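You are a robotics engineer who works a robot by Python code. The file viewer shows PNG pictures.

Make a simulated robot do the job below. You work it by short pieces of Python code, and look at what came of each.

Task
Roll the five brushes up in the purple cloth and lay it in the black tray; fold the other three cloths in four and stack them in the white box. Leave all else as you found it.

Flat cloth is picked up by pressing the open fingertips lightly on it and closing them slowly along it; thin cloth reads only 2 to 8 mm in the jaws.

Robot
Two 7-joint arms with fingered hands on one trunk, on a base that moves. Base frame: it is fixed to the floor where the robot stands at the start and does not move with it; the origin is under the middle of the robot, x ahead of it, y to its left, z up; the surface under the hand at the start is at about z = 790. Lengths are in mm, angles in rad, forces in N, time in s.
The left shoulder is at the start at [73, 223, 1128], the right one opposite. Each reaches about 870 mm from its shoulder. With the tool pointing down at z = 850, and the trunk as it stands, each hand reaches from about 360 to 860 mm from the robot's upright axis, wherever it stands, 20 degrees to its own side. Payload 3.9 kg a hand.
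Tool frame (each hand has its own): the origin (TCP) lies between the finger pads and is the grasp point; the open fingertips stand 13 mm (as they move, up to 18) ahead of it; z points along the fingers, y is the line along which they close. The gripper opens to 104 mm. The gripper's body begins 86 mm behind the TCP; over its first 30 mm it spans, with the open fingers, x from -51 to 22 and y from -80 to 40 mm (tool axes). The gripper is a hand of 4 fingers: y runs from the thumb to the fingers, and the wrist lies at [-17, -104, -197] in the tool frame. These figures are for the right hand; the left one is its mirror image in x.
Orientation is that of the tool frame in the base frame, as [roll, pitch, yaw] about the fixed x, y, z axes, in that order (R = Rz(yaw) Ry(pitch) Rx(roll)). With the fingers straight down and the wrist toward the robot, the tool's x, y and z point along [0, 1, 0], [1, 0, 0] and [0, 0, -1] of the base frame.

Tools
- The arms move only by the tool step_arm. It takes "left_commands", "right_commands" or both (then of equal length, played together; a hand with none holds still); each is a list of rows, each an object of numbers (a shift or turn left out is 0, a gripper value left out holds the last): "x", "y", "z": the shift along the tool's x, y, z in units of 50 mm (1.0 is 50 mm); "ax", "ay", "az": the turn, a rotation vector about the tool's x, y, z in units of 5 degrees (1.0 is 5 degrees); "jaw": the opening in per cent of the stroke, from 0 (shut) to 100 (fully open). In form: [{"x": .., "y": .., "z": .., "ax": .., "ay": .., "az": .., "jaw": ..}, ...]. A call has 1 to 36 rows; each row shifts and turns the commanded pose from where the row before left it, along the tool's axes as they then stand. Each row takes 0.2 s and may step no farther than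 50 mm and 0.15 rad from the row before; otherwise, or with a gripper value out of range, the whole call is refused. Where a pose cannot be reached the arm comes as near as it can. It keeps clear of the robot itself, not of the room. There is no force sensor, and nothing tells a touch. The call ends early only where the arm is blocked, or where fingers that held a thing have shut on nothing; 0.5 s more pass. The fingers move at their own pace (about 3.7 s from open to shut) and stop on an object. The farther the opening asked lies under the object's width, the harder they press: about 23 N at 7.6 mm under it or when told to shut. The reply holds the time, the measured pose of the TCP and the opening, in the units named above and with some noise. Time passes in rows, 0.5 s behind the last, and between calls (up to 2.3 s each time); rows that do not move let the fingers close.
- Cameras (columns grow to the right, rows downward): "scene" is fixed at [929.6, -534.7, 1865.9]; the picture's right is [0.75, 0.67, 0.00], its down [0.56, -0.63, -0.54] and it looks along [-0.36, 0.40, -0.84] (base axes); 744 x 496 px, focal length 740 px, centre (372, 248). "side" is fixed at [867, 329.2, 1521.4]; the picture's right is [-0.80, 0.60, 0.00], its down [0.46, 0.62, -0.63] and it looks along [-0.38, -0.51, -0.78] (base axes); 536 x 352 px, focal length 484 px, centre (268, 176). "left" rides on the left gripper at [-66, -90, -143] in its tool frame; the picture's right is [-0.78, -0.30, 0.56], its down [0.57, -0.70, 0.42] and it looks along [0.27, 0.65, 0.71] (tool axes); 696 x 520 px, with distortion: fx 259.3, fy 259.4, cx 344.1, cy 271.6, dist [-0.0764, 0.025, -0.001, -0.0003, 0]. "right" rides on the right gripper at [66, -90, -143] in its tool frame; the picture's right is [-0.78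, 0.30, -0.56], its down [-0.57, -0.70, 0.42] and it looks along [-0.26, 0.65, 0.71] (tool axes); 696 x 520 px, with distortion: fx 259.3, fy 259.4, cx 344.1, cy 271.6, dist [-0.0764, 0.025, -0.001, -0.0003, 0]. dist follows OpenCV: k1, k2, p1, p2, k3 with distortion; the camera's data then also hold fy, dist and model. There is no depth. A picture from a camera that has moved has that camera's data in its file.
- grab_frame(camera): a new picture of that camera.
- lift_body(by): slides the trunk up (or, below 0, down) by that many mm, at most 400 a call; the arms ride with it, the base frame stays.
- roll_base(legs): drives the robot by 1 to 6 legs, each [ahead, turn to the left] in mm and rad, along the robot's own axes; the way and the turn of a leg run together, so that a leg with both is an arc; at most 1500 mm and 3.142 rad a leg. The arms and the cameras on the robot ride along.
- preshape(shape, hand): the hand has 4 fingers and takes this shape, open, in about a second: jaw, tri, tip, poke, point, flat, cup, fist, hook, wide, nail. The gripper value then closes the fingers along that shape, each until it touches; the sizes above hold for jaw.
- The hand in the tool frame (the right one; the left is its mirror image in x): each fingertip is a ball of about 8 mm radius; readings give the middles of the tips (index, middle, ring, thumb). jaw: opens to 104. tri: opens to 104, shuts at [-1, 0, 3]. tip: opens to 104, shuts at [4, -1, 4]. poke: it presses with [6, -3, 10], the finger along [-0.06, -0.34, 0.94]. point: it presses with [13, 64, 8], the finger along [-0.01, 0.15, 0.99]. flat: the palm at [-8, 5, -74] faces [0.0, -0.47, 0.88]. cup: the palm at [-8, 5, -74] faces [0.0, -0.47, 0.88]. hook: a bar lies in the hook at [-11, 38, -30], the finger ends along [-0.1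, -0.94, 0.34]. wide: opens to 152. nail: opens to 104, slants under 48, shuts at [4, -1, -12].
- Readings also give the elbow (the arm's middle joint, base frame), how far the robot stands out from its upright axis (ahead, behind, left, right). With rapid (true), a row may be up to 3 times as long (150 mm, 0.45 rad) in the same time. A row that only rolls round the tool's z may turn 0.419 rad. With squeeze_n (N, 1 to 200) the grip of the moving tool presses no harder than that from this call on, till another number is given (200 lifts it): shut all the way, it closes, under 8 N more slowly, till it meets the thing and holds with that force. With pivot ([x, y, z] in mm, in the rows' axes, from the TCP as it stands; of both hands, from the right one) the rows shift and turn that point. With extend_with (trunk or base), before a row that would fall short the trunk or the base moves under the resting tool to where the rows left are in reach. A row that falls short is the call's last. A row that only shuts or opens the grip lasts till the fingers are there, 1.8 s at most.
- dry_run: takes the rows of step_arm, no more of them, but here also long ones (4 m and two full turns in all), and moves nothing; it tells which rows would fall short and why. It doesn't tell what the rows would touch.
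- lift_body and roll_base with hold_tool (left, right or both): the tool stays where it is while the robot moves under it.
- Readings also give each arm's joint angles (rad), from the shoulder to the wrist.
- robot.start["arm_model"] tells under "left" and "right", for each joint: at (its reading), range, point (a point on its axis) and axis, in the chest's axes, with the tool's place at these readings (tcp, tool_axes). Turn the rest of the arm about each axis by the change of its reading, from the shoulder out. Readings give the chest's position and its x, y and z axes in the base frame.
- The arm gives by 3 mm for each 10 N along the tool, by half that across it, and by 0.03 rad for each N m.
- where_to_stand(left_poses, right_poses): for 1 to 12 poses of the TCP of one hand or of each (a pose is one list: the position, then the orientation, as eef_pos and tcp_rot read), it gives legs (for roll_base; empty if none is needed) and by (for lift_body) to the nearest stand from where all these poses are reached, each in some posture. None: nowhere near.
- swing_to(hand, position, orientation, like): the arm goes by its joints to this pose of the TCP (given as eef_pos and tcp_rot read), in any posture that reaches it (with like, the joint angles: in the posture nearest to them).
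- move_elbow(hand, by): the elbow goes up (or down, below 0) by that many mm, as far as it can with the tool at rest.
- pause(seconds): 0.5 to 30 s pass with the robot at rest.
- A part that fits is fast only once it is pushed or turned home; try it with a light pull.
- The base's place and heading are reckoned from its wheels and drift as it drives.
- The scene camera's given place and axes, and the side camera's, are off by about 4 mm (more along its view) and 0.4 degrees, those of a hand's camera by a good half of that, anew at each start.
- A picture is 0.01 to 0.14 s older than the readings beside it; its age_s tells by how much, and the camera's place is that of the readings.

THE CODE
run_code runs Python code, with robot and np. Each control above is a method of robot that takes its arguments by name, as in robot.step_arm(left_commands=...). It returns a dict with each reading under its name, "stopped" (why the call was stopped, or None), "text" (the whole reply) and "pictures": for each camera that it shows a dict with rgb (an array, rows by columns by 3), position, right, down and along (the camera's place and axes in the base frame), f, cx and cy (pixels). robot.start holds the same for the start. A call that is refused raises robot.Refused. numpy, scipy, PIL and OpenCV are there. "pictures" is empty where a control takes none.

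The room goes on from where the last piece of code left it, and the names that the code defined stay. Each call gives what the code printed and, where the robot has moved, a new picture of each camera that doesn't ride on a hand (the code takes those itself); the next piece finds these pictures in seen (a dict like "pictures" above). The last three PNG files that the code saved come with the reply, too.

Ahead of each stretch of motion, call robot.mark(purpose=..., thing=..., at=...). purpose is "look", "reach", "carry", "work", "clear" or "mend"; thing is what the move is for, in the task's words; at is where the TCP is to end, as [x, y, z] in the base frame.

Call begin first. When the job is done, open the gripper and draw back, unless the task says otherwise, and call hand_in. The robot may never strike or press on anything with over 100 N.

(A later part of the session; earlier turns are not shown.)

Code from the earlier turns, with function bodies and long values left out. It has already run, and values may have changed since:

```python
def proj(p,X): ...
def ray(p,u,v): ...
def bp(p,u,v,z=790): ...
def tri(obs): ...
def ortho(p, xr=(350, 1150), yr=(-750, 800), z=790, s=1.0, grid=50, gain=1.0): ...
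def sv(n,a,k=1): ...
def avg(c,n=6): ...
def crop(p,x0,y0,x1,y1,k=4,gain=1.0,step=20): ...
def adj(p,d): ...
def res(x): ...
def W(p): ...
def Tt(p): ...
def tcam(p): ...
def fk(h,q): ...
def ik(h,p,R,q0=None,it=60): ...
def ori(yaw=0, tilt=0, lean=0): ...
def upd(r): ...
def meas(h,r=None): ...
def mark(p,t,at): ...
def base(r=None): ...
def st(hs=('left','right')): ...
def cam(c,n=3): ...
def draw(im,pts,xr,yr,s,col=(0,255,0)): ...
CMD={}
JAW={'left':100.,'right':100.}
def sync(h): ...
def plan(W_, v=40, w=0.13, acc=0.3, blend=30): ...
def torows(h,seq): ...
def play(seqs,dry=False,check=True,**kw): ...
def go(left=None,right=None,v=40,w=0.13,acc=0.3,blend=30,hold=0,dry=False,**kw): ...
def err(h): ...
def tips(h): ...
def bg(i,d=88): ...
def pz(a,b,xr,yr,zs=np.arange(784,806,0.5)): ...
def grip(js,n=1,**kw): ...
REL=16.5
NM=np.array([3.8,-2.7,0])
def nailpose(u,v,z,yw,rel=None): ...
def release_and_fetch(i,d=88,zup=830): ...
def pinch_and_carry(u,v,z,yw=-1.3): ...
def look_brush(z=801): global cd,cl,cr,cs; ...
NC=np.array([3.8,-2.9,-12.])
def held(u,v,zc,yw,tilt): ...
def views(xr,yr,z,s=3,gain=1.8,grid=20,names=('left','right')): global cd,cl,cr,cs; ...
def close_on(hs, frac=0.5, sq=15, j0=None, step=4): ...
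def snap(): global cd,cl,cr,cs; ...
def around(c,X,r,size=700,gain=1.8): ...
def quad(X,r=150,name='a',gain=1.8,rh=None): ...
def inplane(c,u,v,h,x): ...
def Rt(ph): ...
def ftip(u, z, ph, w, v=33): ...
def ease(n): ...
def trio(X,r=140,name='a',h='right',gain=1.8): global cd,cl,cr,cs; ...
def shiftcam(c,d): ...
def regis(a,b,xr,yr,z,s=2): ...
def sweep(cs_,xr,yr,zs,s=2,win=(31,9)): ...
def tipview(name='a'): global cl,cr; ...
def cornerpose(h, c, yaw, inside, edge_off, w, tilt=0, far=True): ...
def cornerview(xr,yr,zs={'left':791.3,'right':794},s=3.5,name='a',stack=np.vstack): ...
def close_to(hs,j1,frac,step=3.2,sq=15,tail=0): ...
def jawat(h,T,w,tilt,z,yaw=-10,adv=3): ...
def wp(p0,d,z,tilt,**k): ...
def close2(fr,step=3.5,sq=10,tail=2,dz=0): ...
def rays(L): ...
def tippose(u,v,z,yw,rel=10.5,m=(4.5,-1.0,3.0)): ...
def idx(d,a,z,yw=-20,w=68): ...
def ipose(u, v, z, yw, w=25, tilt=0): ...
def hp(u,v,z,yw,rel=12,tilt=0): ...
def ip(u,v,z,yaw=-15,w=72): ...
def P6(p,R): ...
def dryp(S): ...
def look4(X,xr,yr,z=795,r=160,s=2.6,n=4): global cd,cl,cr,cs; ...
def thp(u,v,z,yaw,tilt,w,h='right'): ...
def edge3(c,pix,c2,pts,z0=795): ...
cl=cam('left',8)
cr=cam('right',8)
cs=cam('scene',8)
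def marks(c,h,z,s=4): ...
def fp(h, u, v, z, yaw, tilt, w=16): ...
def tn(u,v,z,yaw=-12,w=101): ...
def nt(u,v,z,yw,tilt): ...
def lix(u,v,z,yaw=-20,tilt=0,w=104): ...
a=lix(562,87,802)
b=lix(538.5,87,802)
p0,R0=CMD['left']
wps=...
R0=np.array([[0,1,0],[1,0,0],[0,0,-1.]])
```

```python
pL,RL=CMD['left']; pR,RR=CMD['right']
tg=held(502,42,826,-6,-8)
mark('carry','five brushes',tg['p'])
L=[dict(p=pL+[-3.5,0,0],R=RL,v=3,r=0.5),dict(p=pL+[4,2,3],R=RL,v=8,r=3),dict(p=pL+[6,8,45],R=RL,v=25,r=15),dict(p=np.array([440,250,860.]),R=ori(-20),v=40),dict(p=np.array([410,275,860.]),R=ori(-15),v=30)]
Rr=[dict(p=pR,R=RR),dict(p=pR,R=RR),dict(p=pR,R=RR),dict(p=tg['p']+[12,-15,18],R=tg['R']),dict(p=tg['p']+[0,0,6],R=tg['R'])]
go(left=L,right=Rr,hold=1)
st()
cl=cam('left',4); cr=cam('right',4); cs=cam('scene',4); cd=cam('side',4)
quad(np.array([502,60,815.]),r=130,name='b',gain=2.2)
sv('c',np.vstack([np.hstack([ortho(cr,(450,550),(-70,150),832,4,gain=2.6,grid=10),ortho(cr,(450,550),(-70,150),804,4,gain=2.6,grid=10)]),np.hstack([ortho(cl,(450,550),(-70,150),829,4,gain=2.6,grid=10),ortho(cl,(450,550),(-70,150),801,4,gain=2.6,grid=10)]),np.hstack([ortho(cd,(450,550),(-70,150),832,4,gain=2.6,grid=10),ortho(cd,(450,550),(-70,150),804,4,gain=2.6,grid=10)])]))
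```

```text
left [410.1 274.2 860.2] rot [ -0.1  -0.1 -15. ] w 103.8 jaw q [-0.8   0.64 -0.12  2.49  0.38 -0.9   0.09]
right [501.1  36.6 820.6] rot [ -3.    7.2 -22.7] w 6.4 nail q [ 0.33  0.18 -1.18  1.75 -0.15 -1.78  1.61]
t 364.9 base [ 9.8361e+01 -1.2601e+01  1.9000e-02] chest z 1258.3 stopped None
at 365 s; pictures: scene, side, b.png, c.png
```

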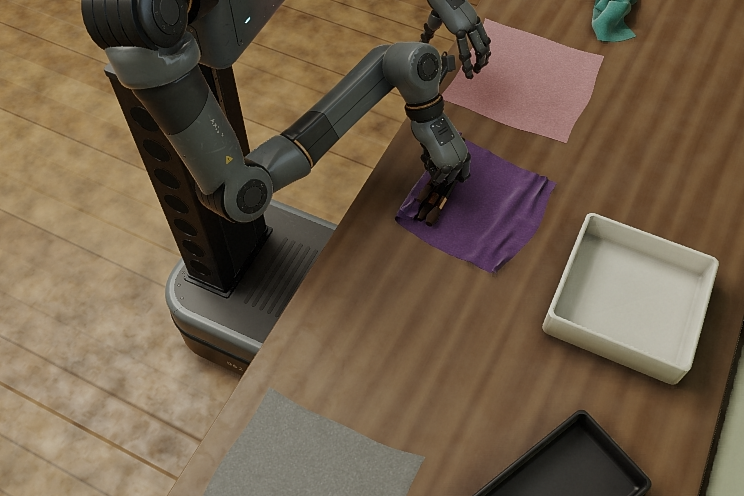

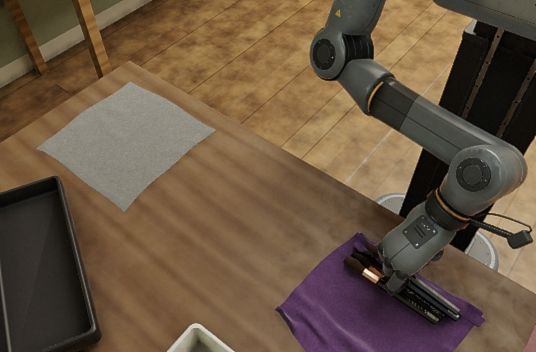

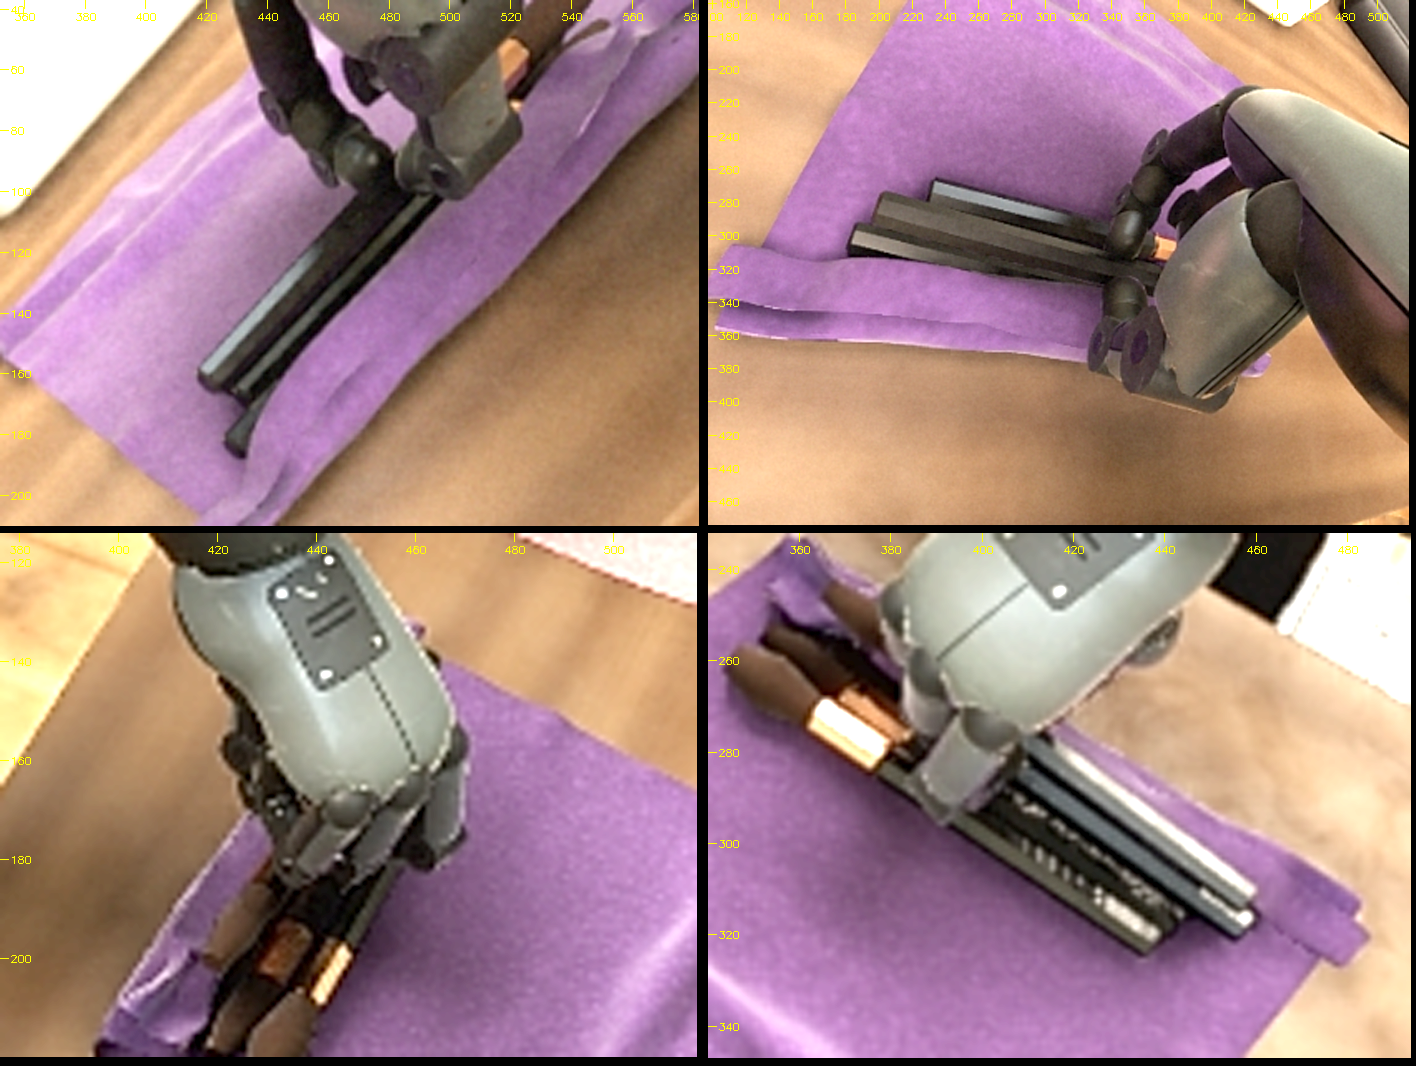

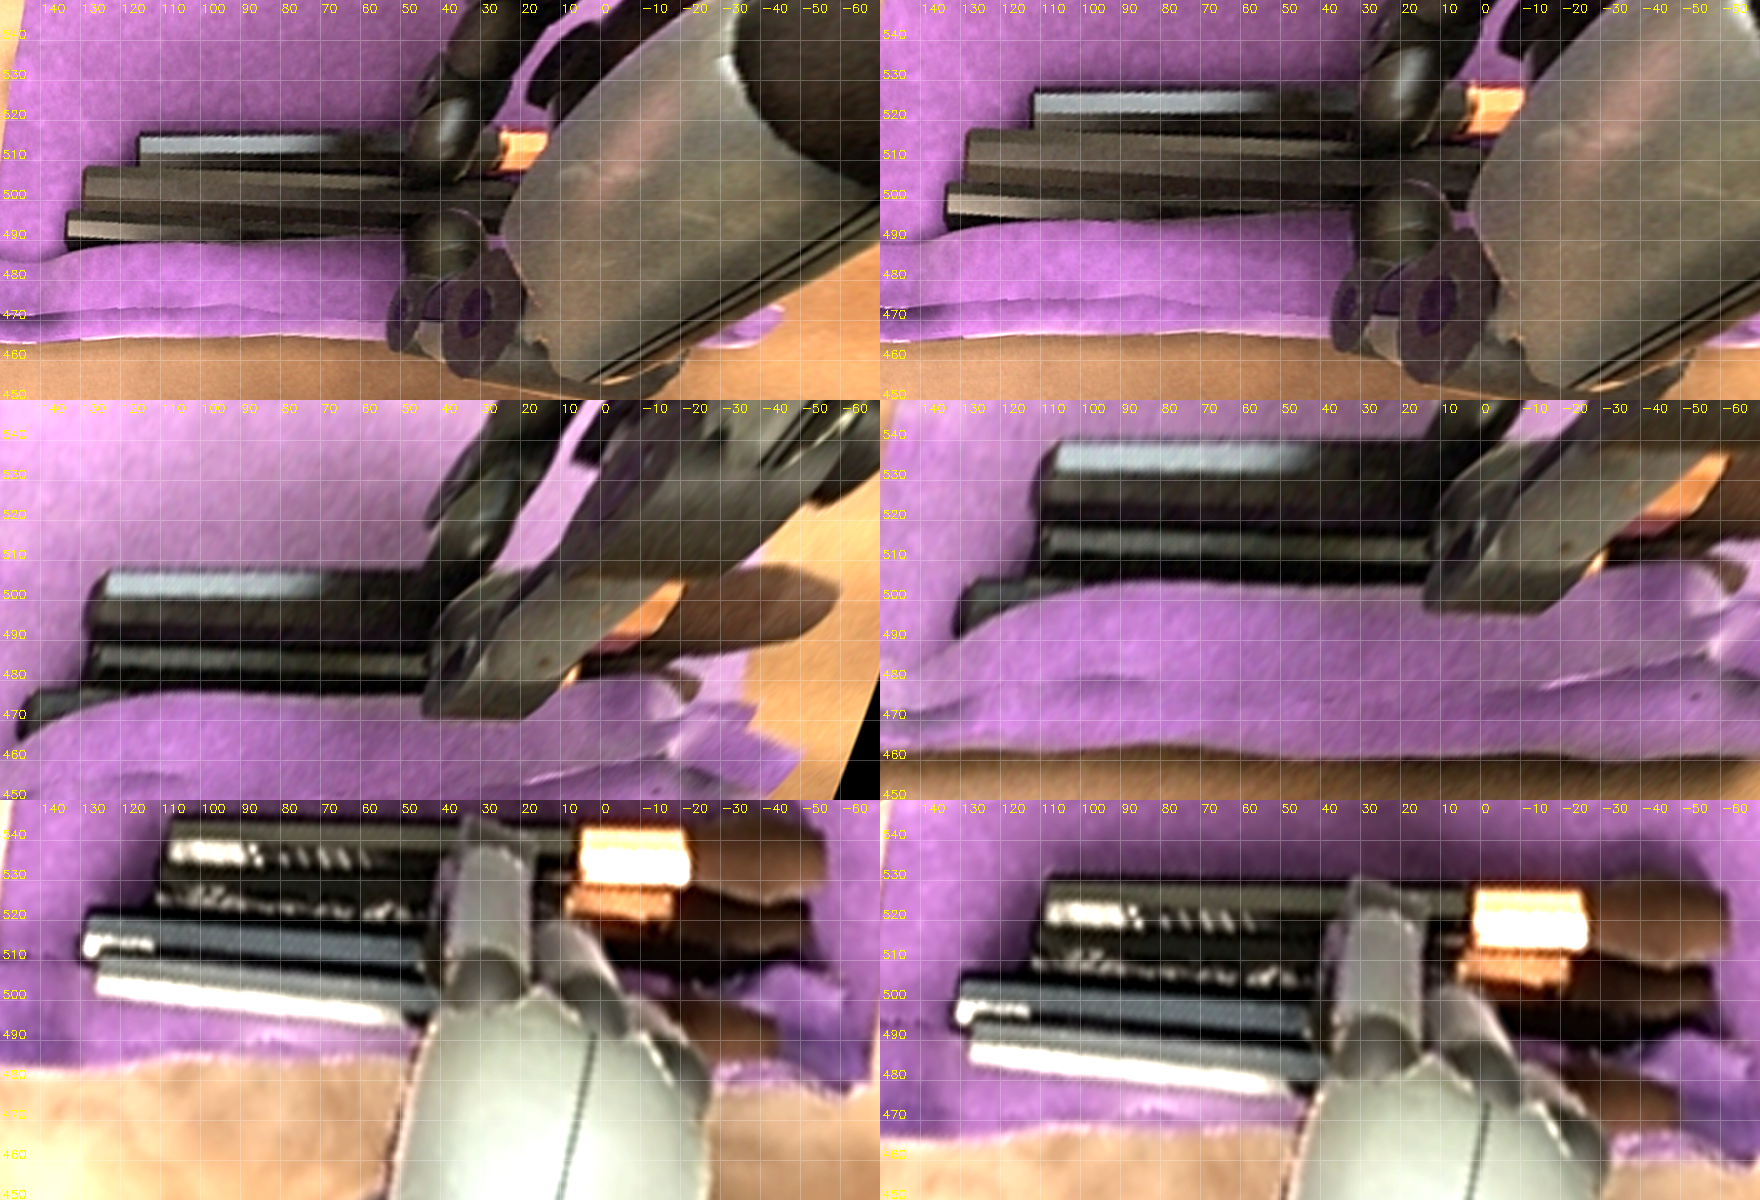

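```python
tg=held(505.5,42,821.5,-5.5,-8)
go(right=[dict(p=tg['p']+[0,0,7],R=tg['R'],v=5,r=2),dict(**tg,v=4)],hold=1)
grip({'right':20},2)
mark('clear','five brushes',tg['p']+[0,0,30])
go(right=[dict(p=tg['p']+[0,0,30],R=tg['R'],v=10)])
st()
def lookp(z=806,xr=(440,560),yr=(-90,170),X=(502,40,812),r=150,s=3.4):
    global cl,cr,cs,cd
    cl=cam('left',4); cr=cam('right',4); cs=cam('scene',4); cd=cam('side',4)
    quad(np.array(X,float),r=r,name='b',gain=2.2)
    o=lambda c:ortho(c,xr,yr,z,s,gain=2.6,grid=10)
    sv('c',np.vstack([np.hstack([o(cl),o(cr)]),np.hstack([o(cs),o(cd)])]))
lookp(810)
```

```text
left [410.  274.3 859.9] rot [ -0.1  -0.1 -15. ] w 103.8 jaw q [-0.8   0.64 -0.12  2.49  0.38 -0.9   0.09]
right [504.3  36.8 840.3] rot [ -3.    7.2 -22.2] w 20.7 nail q [ 0.34  0.17 -1.15  1.78 -0.15 -1.82  1.57]
t 368.7 base [ 9.8361e+01 -1.2601e+01  1.9000e-02] chest z 1258.3 stopped None
at 369 s; pictures: scene, side, b.png, c.png
```

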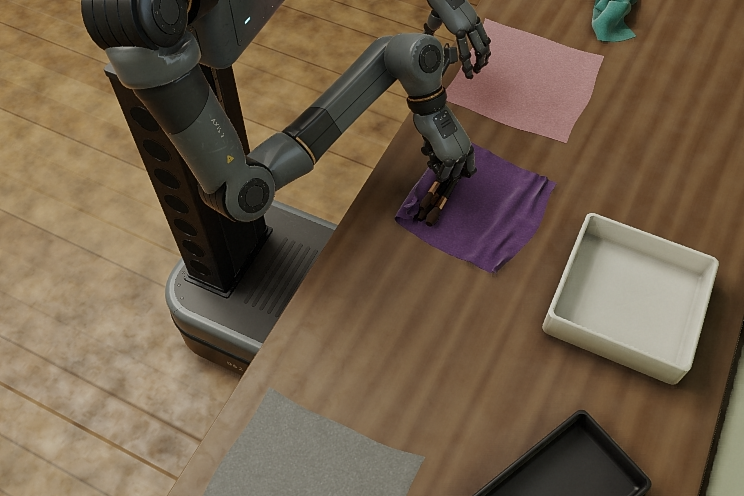

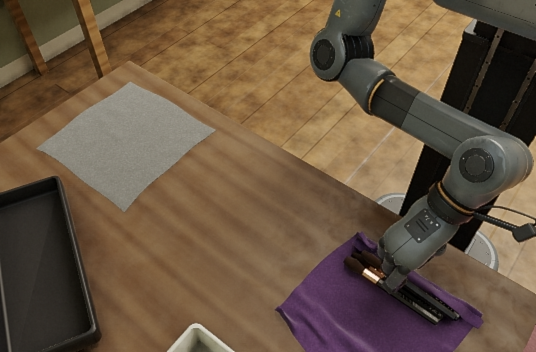

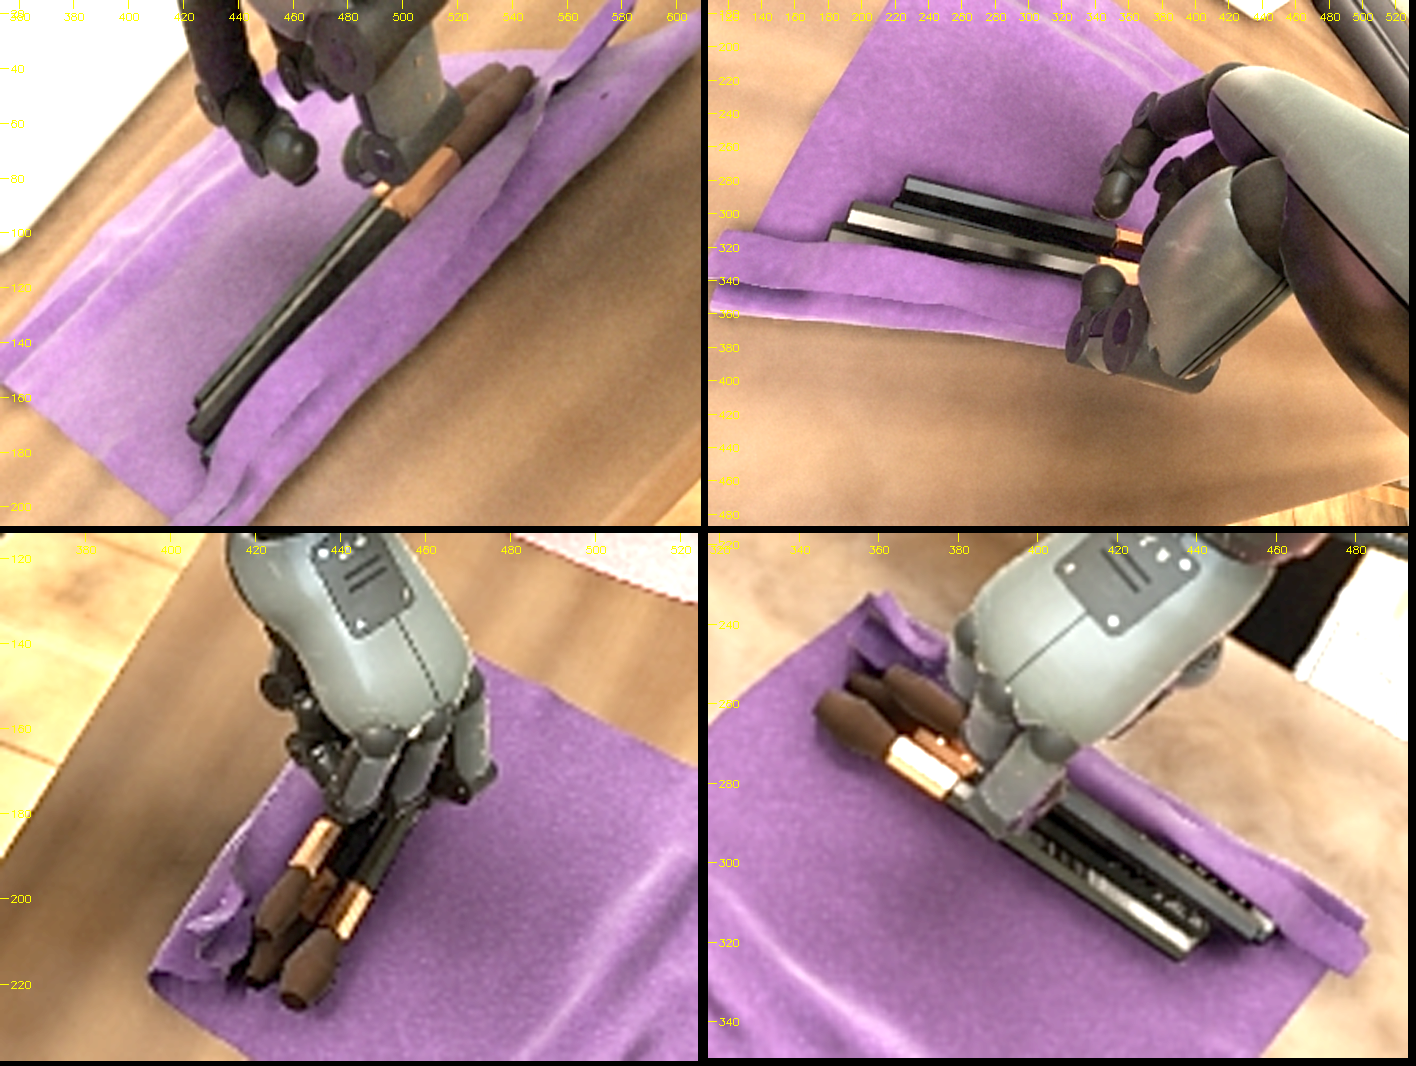

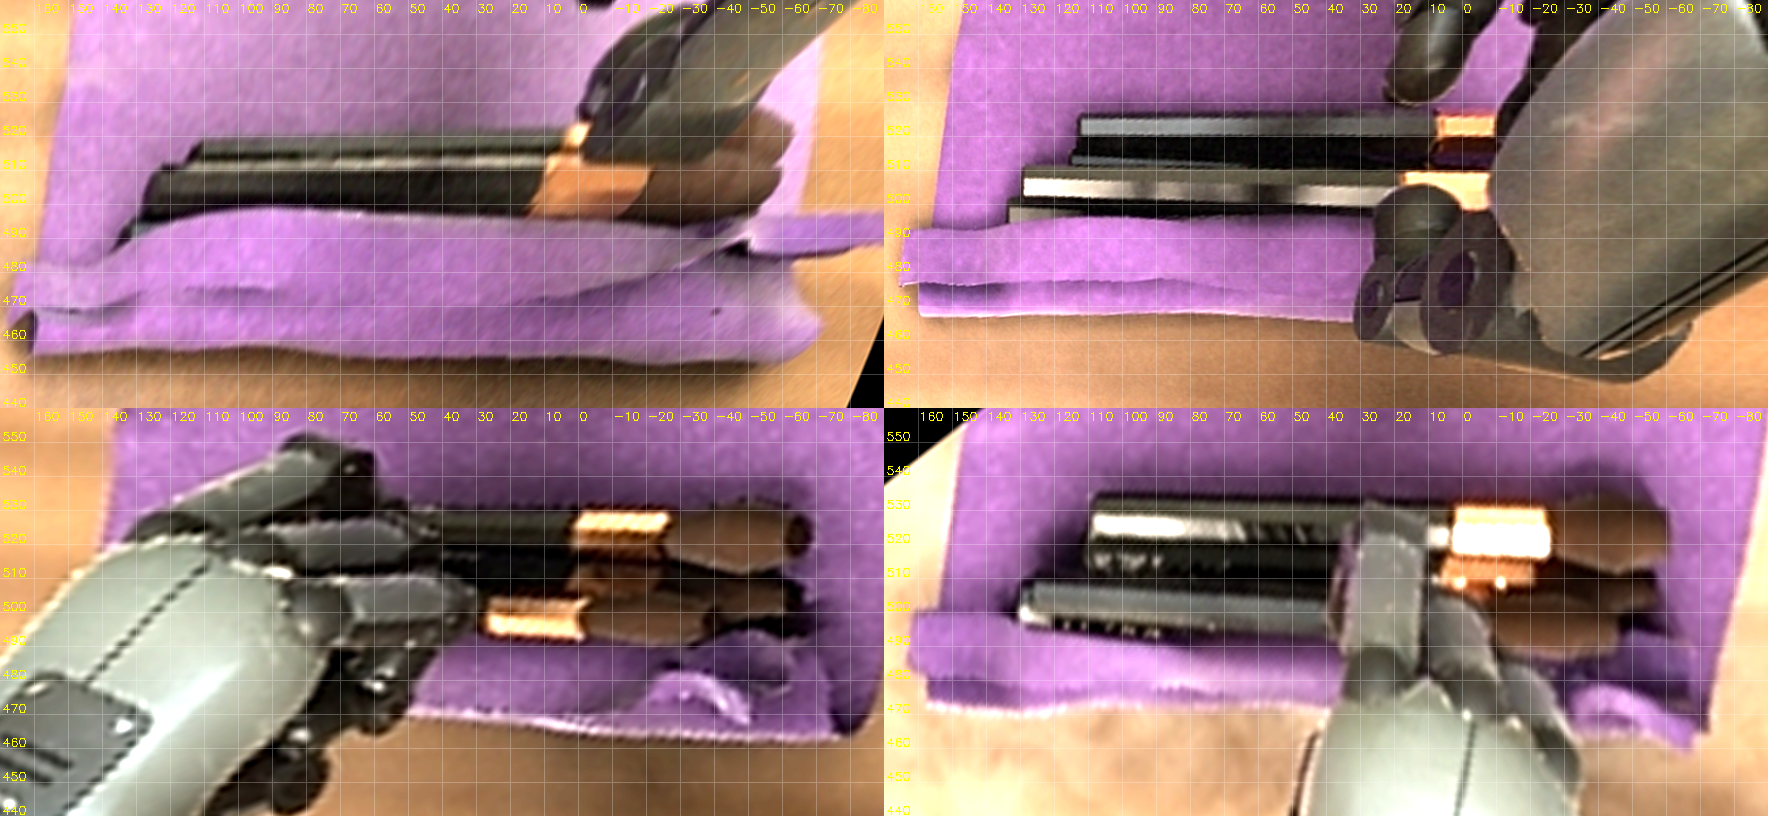

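```python
def mp(h,u,v,z,yaw,tilt,w=62.4):
    R=ori(yaw,tilt); t=np.array([-11 if h=='right' else 11,w/2+8,4.2]); return dict(p=np.array([u,v,z],float)-R@t,R=R)
sL=mp('left',447,104,803.5,-11,-6); sR=mp('right',443,-34,807,9,-6)
print(sL['p'],sR['p'],dryp({'left':[(sL['p'],sL['R'])],'right':[(sR['p'],sR['R'])]})['text'][:300])
mark('reach','purple cloth',sR['p'])
go(right=[dict(p=np.array([470,10,872.]),R=ori(-8,-7),v=30),dict(p=sR['p']+[-5,0,50],R=sR['R'])])
upd(robot.preshape(shape='jaw',hand='right')); JAW['right']=100
go(left=[dict(p=sL['p']+[-8,15,30],R=sL['R'],jaw=60),dict(**sL,v=15)],right=[dict(p=sR['p']+[-8,0,25],R=sR['R'],jaw=60),dict(**sR,v=15)],hold=1)
st(); print(tips('left').round(1),tips('right').round(1))
lookp(810)
```

```text
every row is in reach
[407.06306527 100.55707007 811.77450772] [403.20755029 -29.16538849 815.27450772] every row is in reach
left fingertips at the last pose, as now bent (base frame): [[425.0, 196.0, 803.0], [424.0, 219.0, 802.0], [423.0, 243.0, 805.0], [306.0, 199.0, 817.0]]
right fingertips at the last pose, as now bent (base frame): [[409.0, 93.0, 826.0], [402.0, 68.0, 862.0], [407.0, 50.0, 870.0
left [406.8  99.8 811.4] rot [ -0.    5.9 -10.8] w 62.5 jaw q [-0.59  0.28 -0.71  2.27 -0.33 -1.13  0.39]
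right [402.6 -29.9 815.7] rot [-0.  6.  9.] w 62.3 jaw q [ 0.14  0.68 -1.34  2.22 -0.25 -1.43  1.33]
t 373.9 base [ 9.8361e+01 -1.2601e+01  1.9000e-02] chest z 1258.5 stopped None
[[442.7  83.2 804.2]
 [445.7 104.5 804.1]
 [451.4 124.8 806. ]
 [368.8 108.  812.4]] [[438.4 -13.6 807.9]
 [442.1 -34.8 807.6]
 [447.2 -55.3 810.5]
 [363.4 -35.6 817.2]]
at 374 s; pictures: scene, side, b.png, c.png
```

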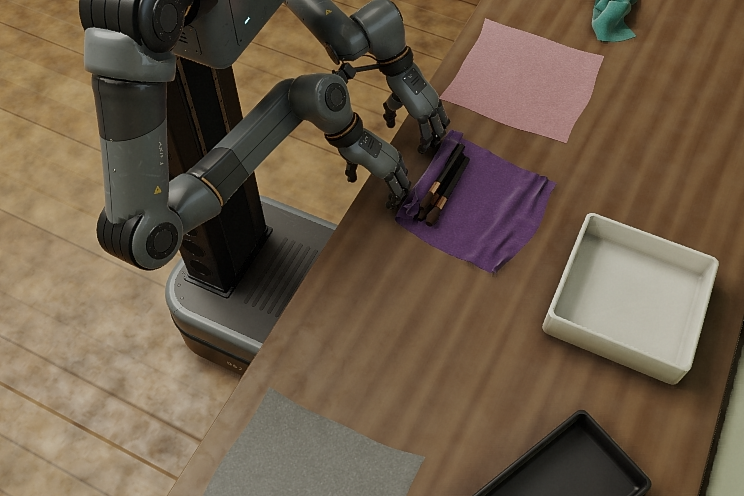

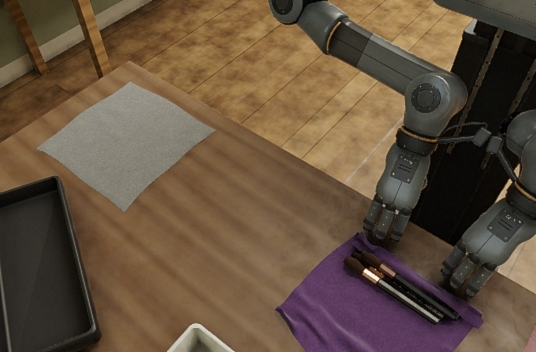

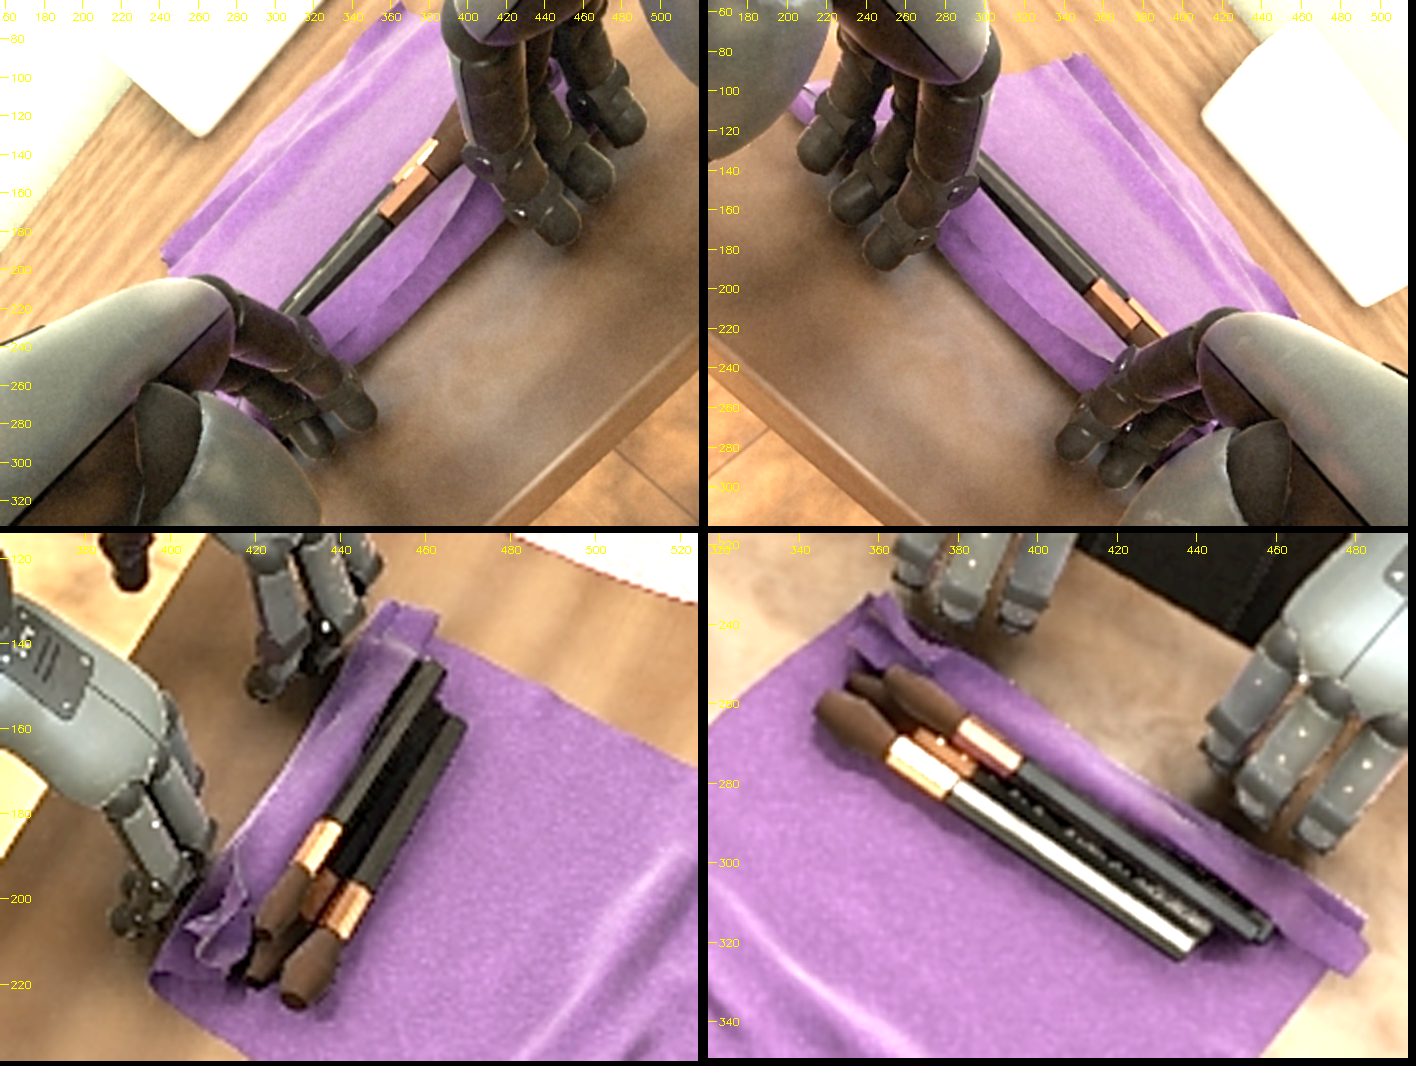

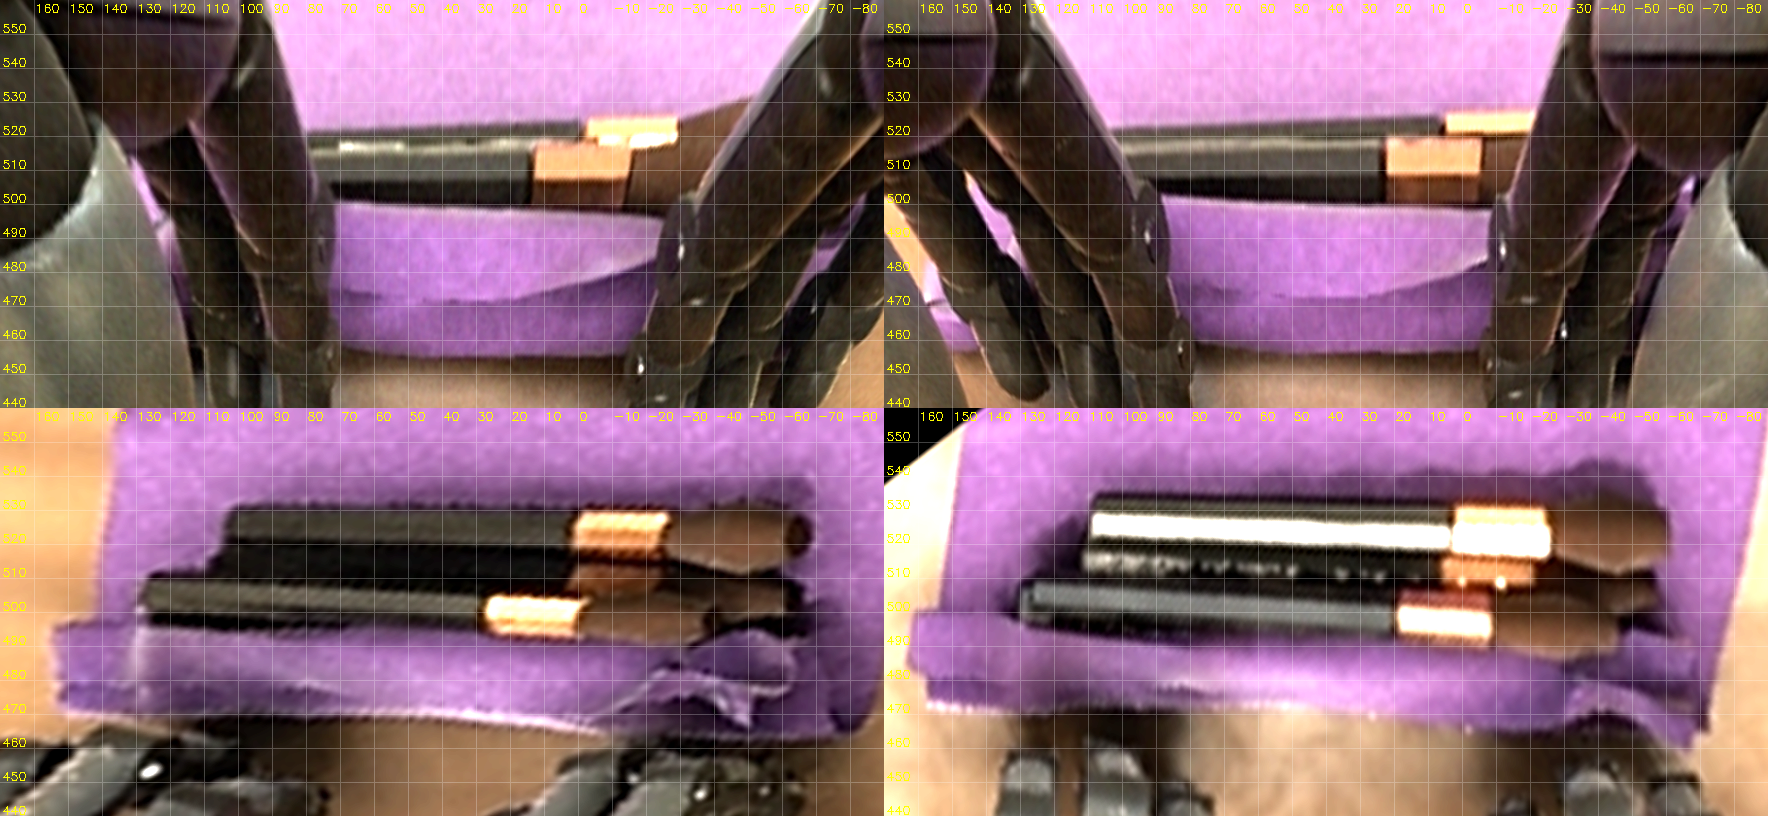

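```python
PL=[(464,811,6),(479,821,12),(491,829,14)]
PR=[(458,813,6),(473,825,12),(486,833,14)]
L=[dict(**mp('left',u+1,104,z-2.7,-11,t),v=6,r=8) for u,z,t in PL]
Rr=[dict(**mp('right',u,-34,z,9,t),v=6,r=8) for u,z,t in PR]
mark('work','purple cloth',Rr[-1]['p'])
go(left=L,right=Rr,v=14,w=0.05)
st(); print(tips('left').round(1),tips('right').round(1))
lookp(815)
```

```text
left [451.4 100.  820.5] rot [  0.1 -13.9 -11.1] w 62.5 jaw q [-0.68  0.28 -0.65  2.18 -0.52 -0.64  0.49]
right [445.3 -29.9 828.1] rot [  0.2 -13.7   8.8] w 62.3 jaw q [ 0.15  0.73 -1.4   2.12 -0.64 -1.27  1.53]
t 377.9 base [ 9.8361e+01 -1.2601e+01  1.9000e-02] chest z 1258.7 stopped None
[[487.5  83.2 826.7]
 [490.6 104.5 826.3]
 [495.7 124.9 828.7]
 [415.4 108.  808.3]] [[481.5 -13.6 833.6]
 [485.3 -34.8 833.3]
 [489.3 -55.5 836.6]
 [407.9 -35.1 816.2]]
at 378 s; pictures: scene, side, b.png, c.png
```

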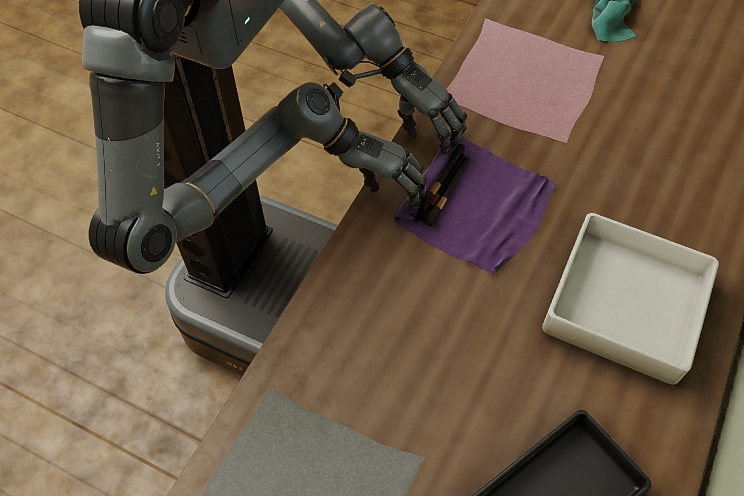

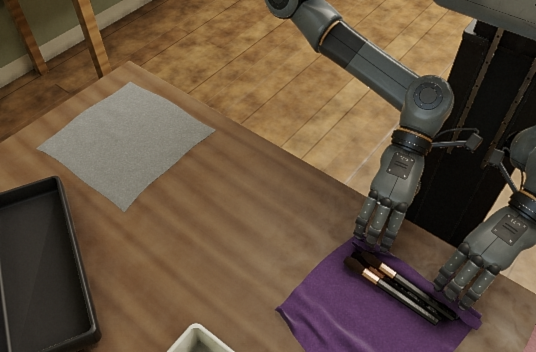

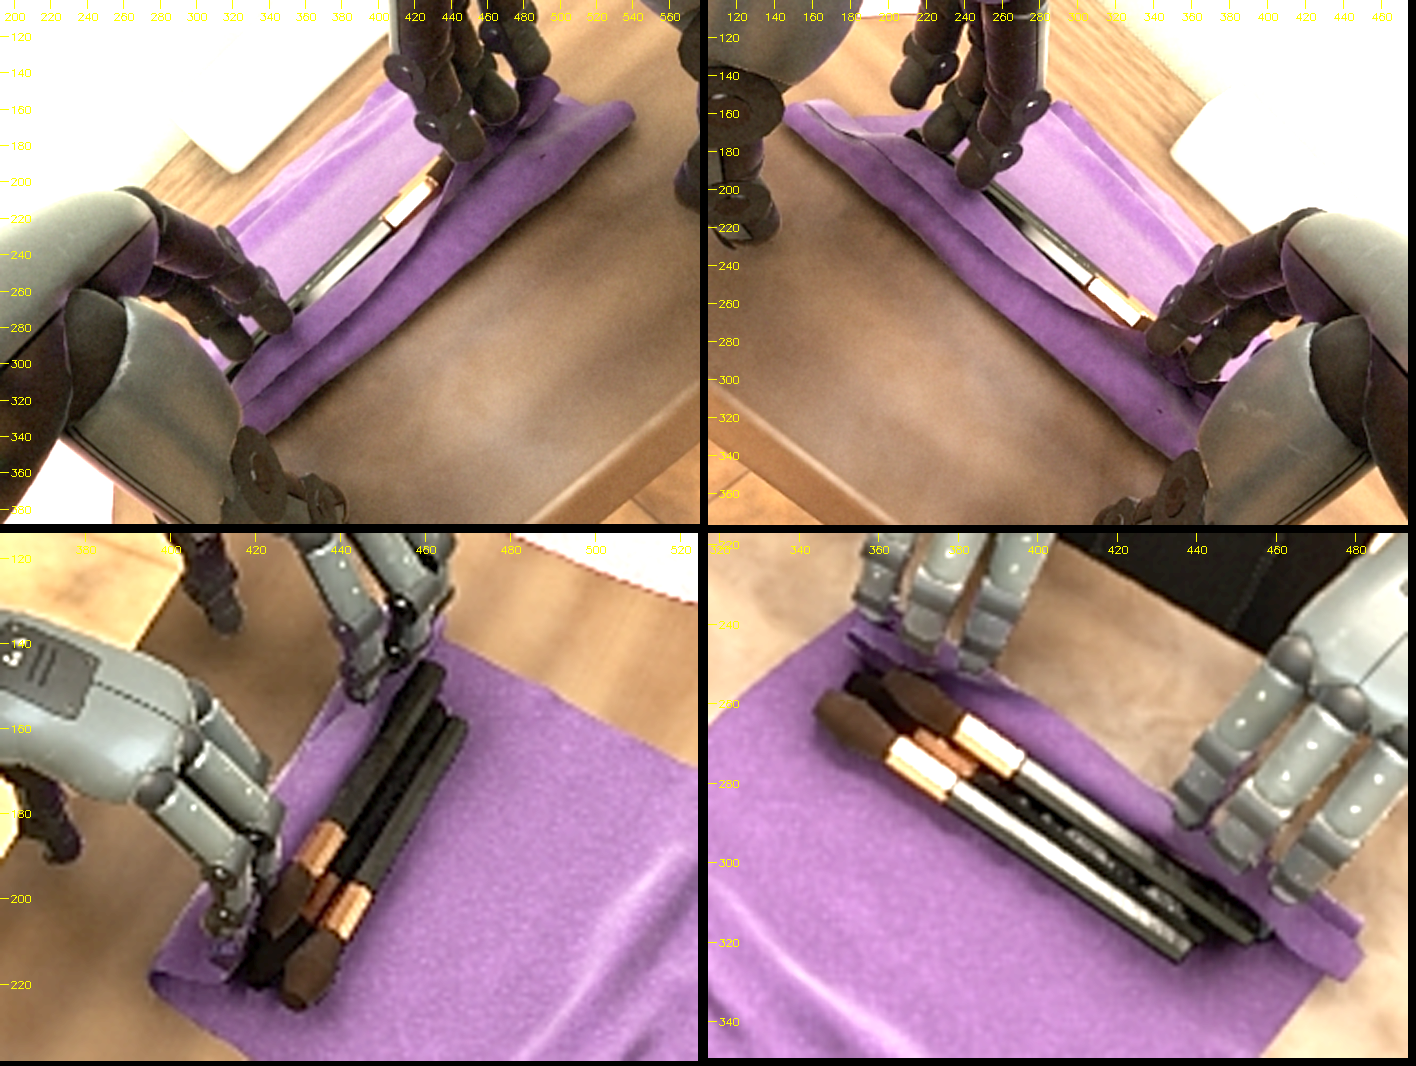

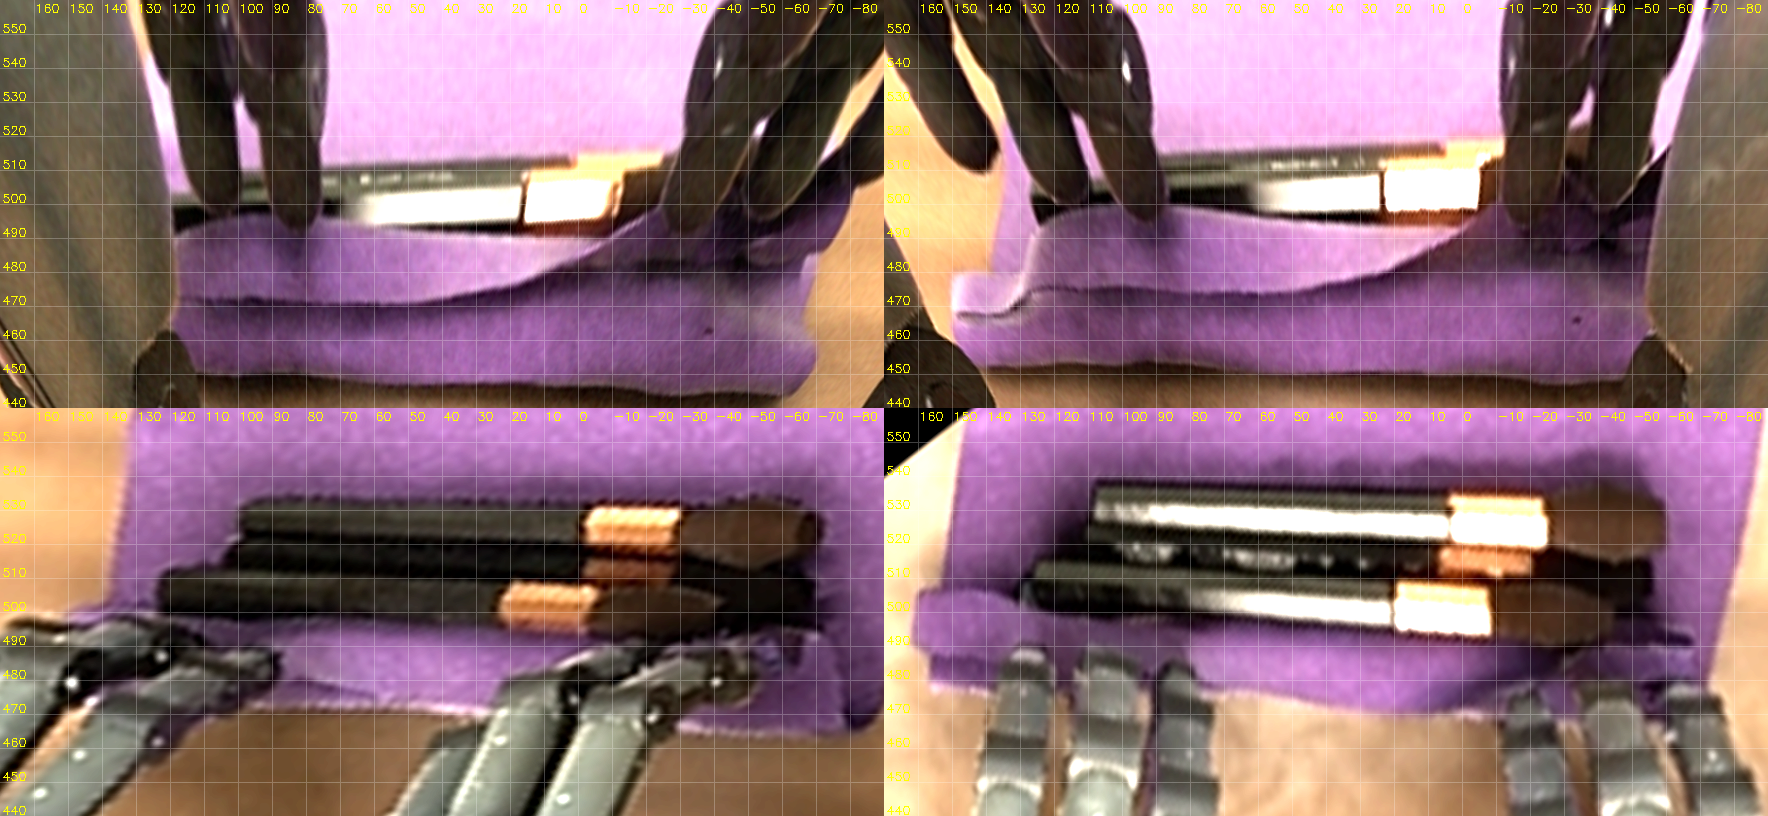

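```python
def rix(u,v,z,yaw,tilt,lean=0,w=62.4):
    R=ori(yaw,tilt,lean); t=np.array([10.5,w/2+7.5,3.7]); return dict(p=np.array([u,v,z],float)-R@t,R=R)
print(ori(0,0,-10)[:,0], rix(481.5,-13.6,833.6,9,14)['p'])
pL,RL=CMD['left']
Rr=[dict(**rix(489,-12,835,6,13,-2),v=6,r=4),dict(**rix(484,2,830,-4,11,-8),v=8,r=6),dict(**rix(484.5,18,825.5,-8,10,-10),v=8,r=6),dict(**rix(485.5,42,823,-8,10,-10),v=8)]
for w in Rr: print((w['p'][None]+np.array([[10.5,38.7,3.7],[-11,39.2,4.2],[-32.5,39.5,0.5],[0,-39.5,2]])@w['R'].T).round(0).tolist())
L=[dict(p=pL+[-6,25,14],R=RL),dict(p=pL+[-15,90,30],R=ori(-15,8)),dict(p=np.array([430,235,858.]),R=ori(-18,4)),dict(p=np.array([430,290,860.]),R=ori(-20,0))]
print(dryp({'left':[(w['p'],w['R']) for w in L],'right':[(w['p'],w['R']) for w in Rr]})['text'][:200])
```

```text
[ 0.          0.98480775 -0.17364818] [445.17033485 -29.9849375  827.82771683]
[[489.0, -12.0, 835.0], [492.0, -33.0, 835.0], [493.0, -55.0, 840.0], [414.0, -30.0, 819.0]]
[[484.0, 2.0, 830.0], [483.0, -19.0, 833.0], [480.0, -40.0, 839.0], [406.0, -3.0, 818.0]]
[[484.0, 18.0, 826.0], [481.0, -3.0, 829.0], [478.0, -23.0, 836.0], [406.0, 19.0, 815.0]]
[[486.0, 42.0, 823.0], [482.0, 21.0, 826.0], [479.0, 1.0, 834.0], [407.0, 43.0, 813.0]]
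every row is in reach
every row is in reach
left fingertips at the last pose, as now bent (base frame): [[376.0, 379.0, 856.0], [378.0, 400.0, 856.0], [381.0, 422.0, 859.0], [299.0, 396.0, 857.0]]
right fingertips at the l
at 378 s; pictures: scene, side
```

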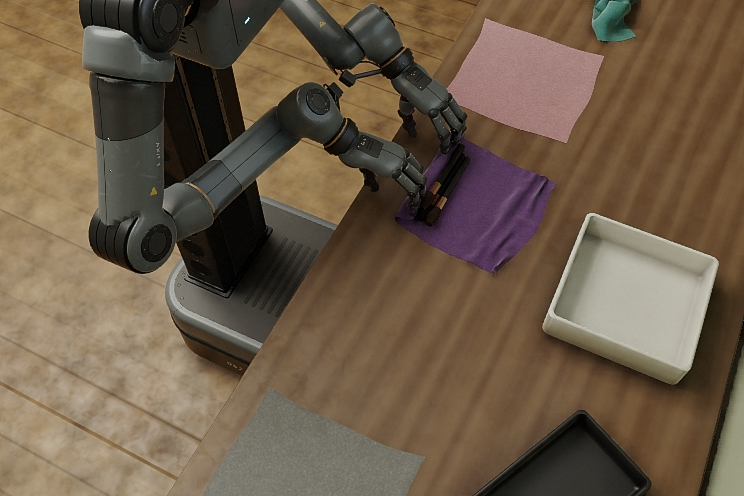

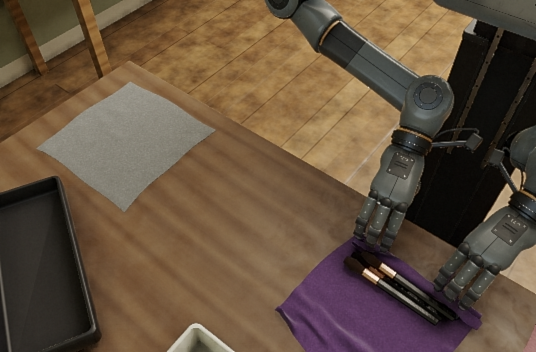

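```python
mark('work','purple cloth',Rr[-1]['p'])
for w in L: w['r']=20
go(left=L,right=Rr,v=24,w=0.06)
st(); print(tips('right').round(1))
lookp(815)
```

```text
left [429.6 290.3 859.9] rot [  0.1  -0.  -19.9] w 62.5 jaw q [-0.75  1.06 -0.13  2.42  0.48 -0.69  0.32]
right [444.7  37.6 822.6] rot [ -9.9 -10.   -7.8] w 62.3 jaw q [ 0.18  0.2  -1.39  1.77 -0.62 -1.75  1.47]
t 380.8 base [ 9.8361e+01 -1.2601e+01  1.9000e-02] chest z 1258.2 stopped None
[[4.845e+02 4.190e+01 8.238e+02]
 [4.814e+02 2.090e+01 8.272e+02]
 [4.790e+02 8.000e-01 8.341e+02]
 [4.066e+02 4.290e+01 8.132e+02]]
at 381 s; pictures: scene, side, b.png, c.png
```

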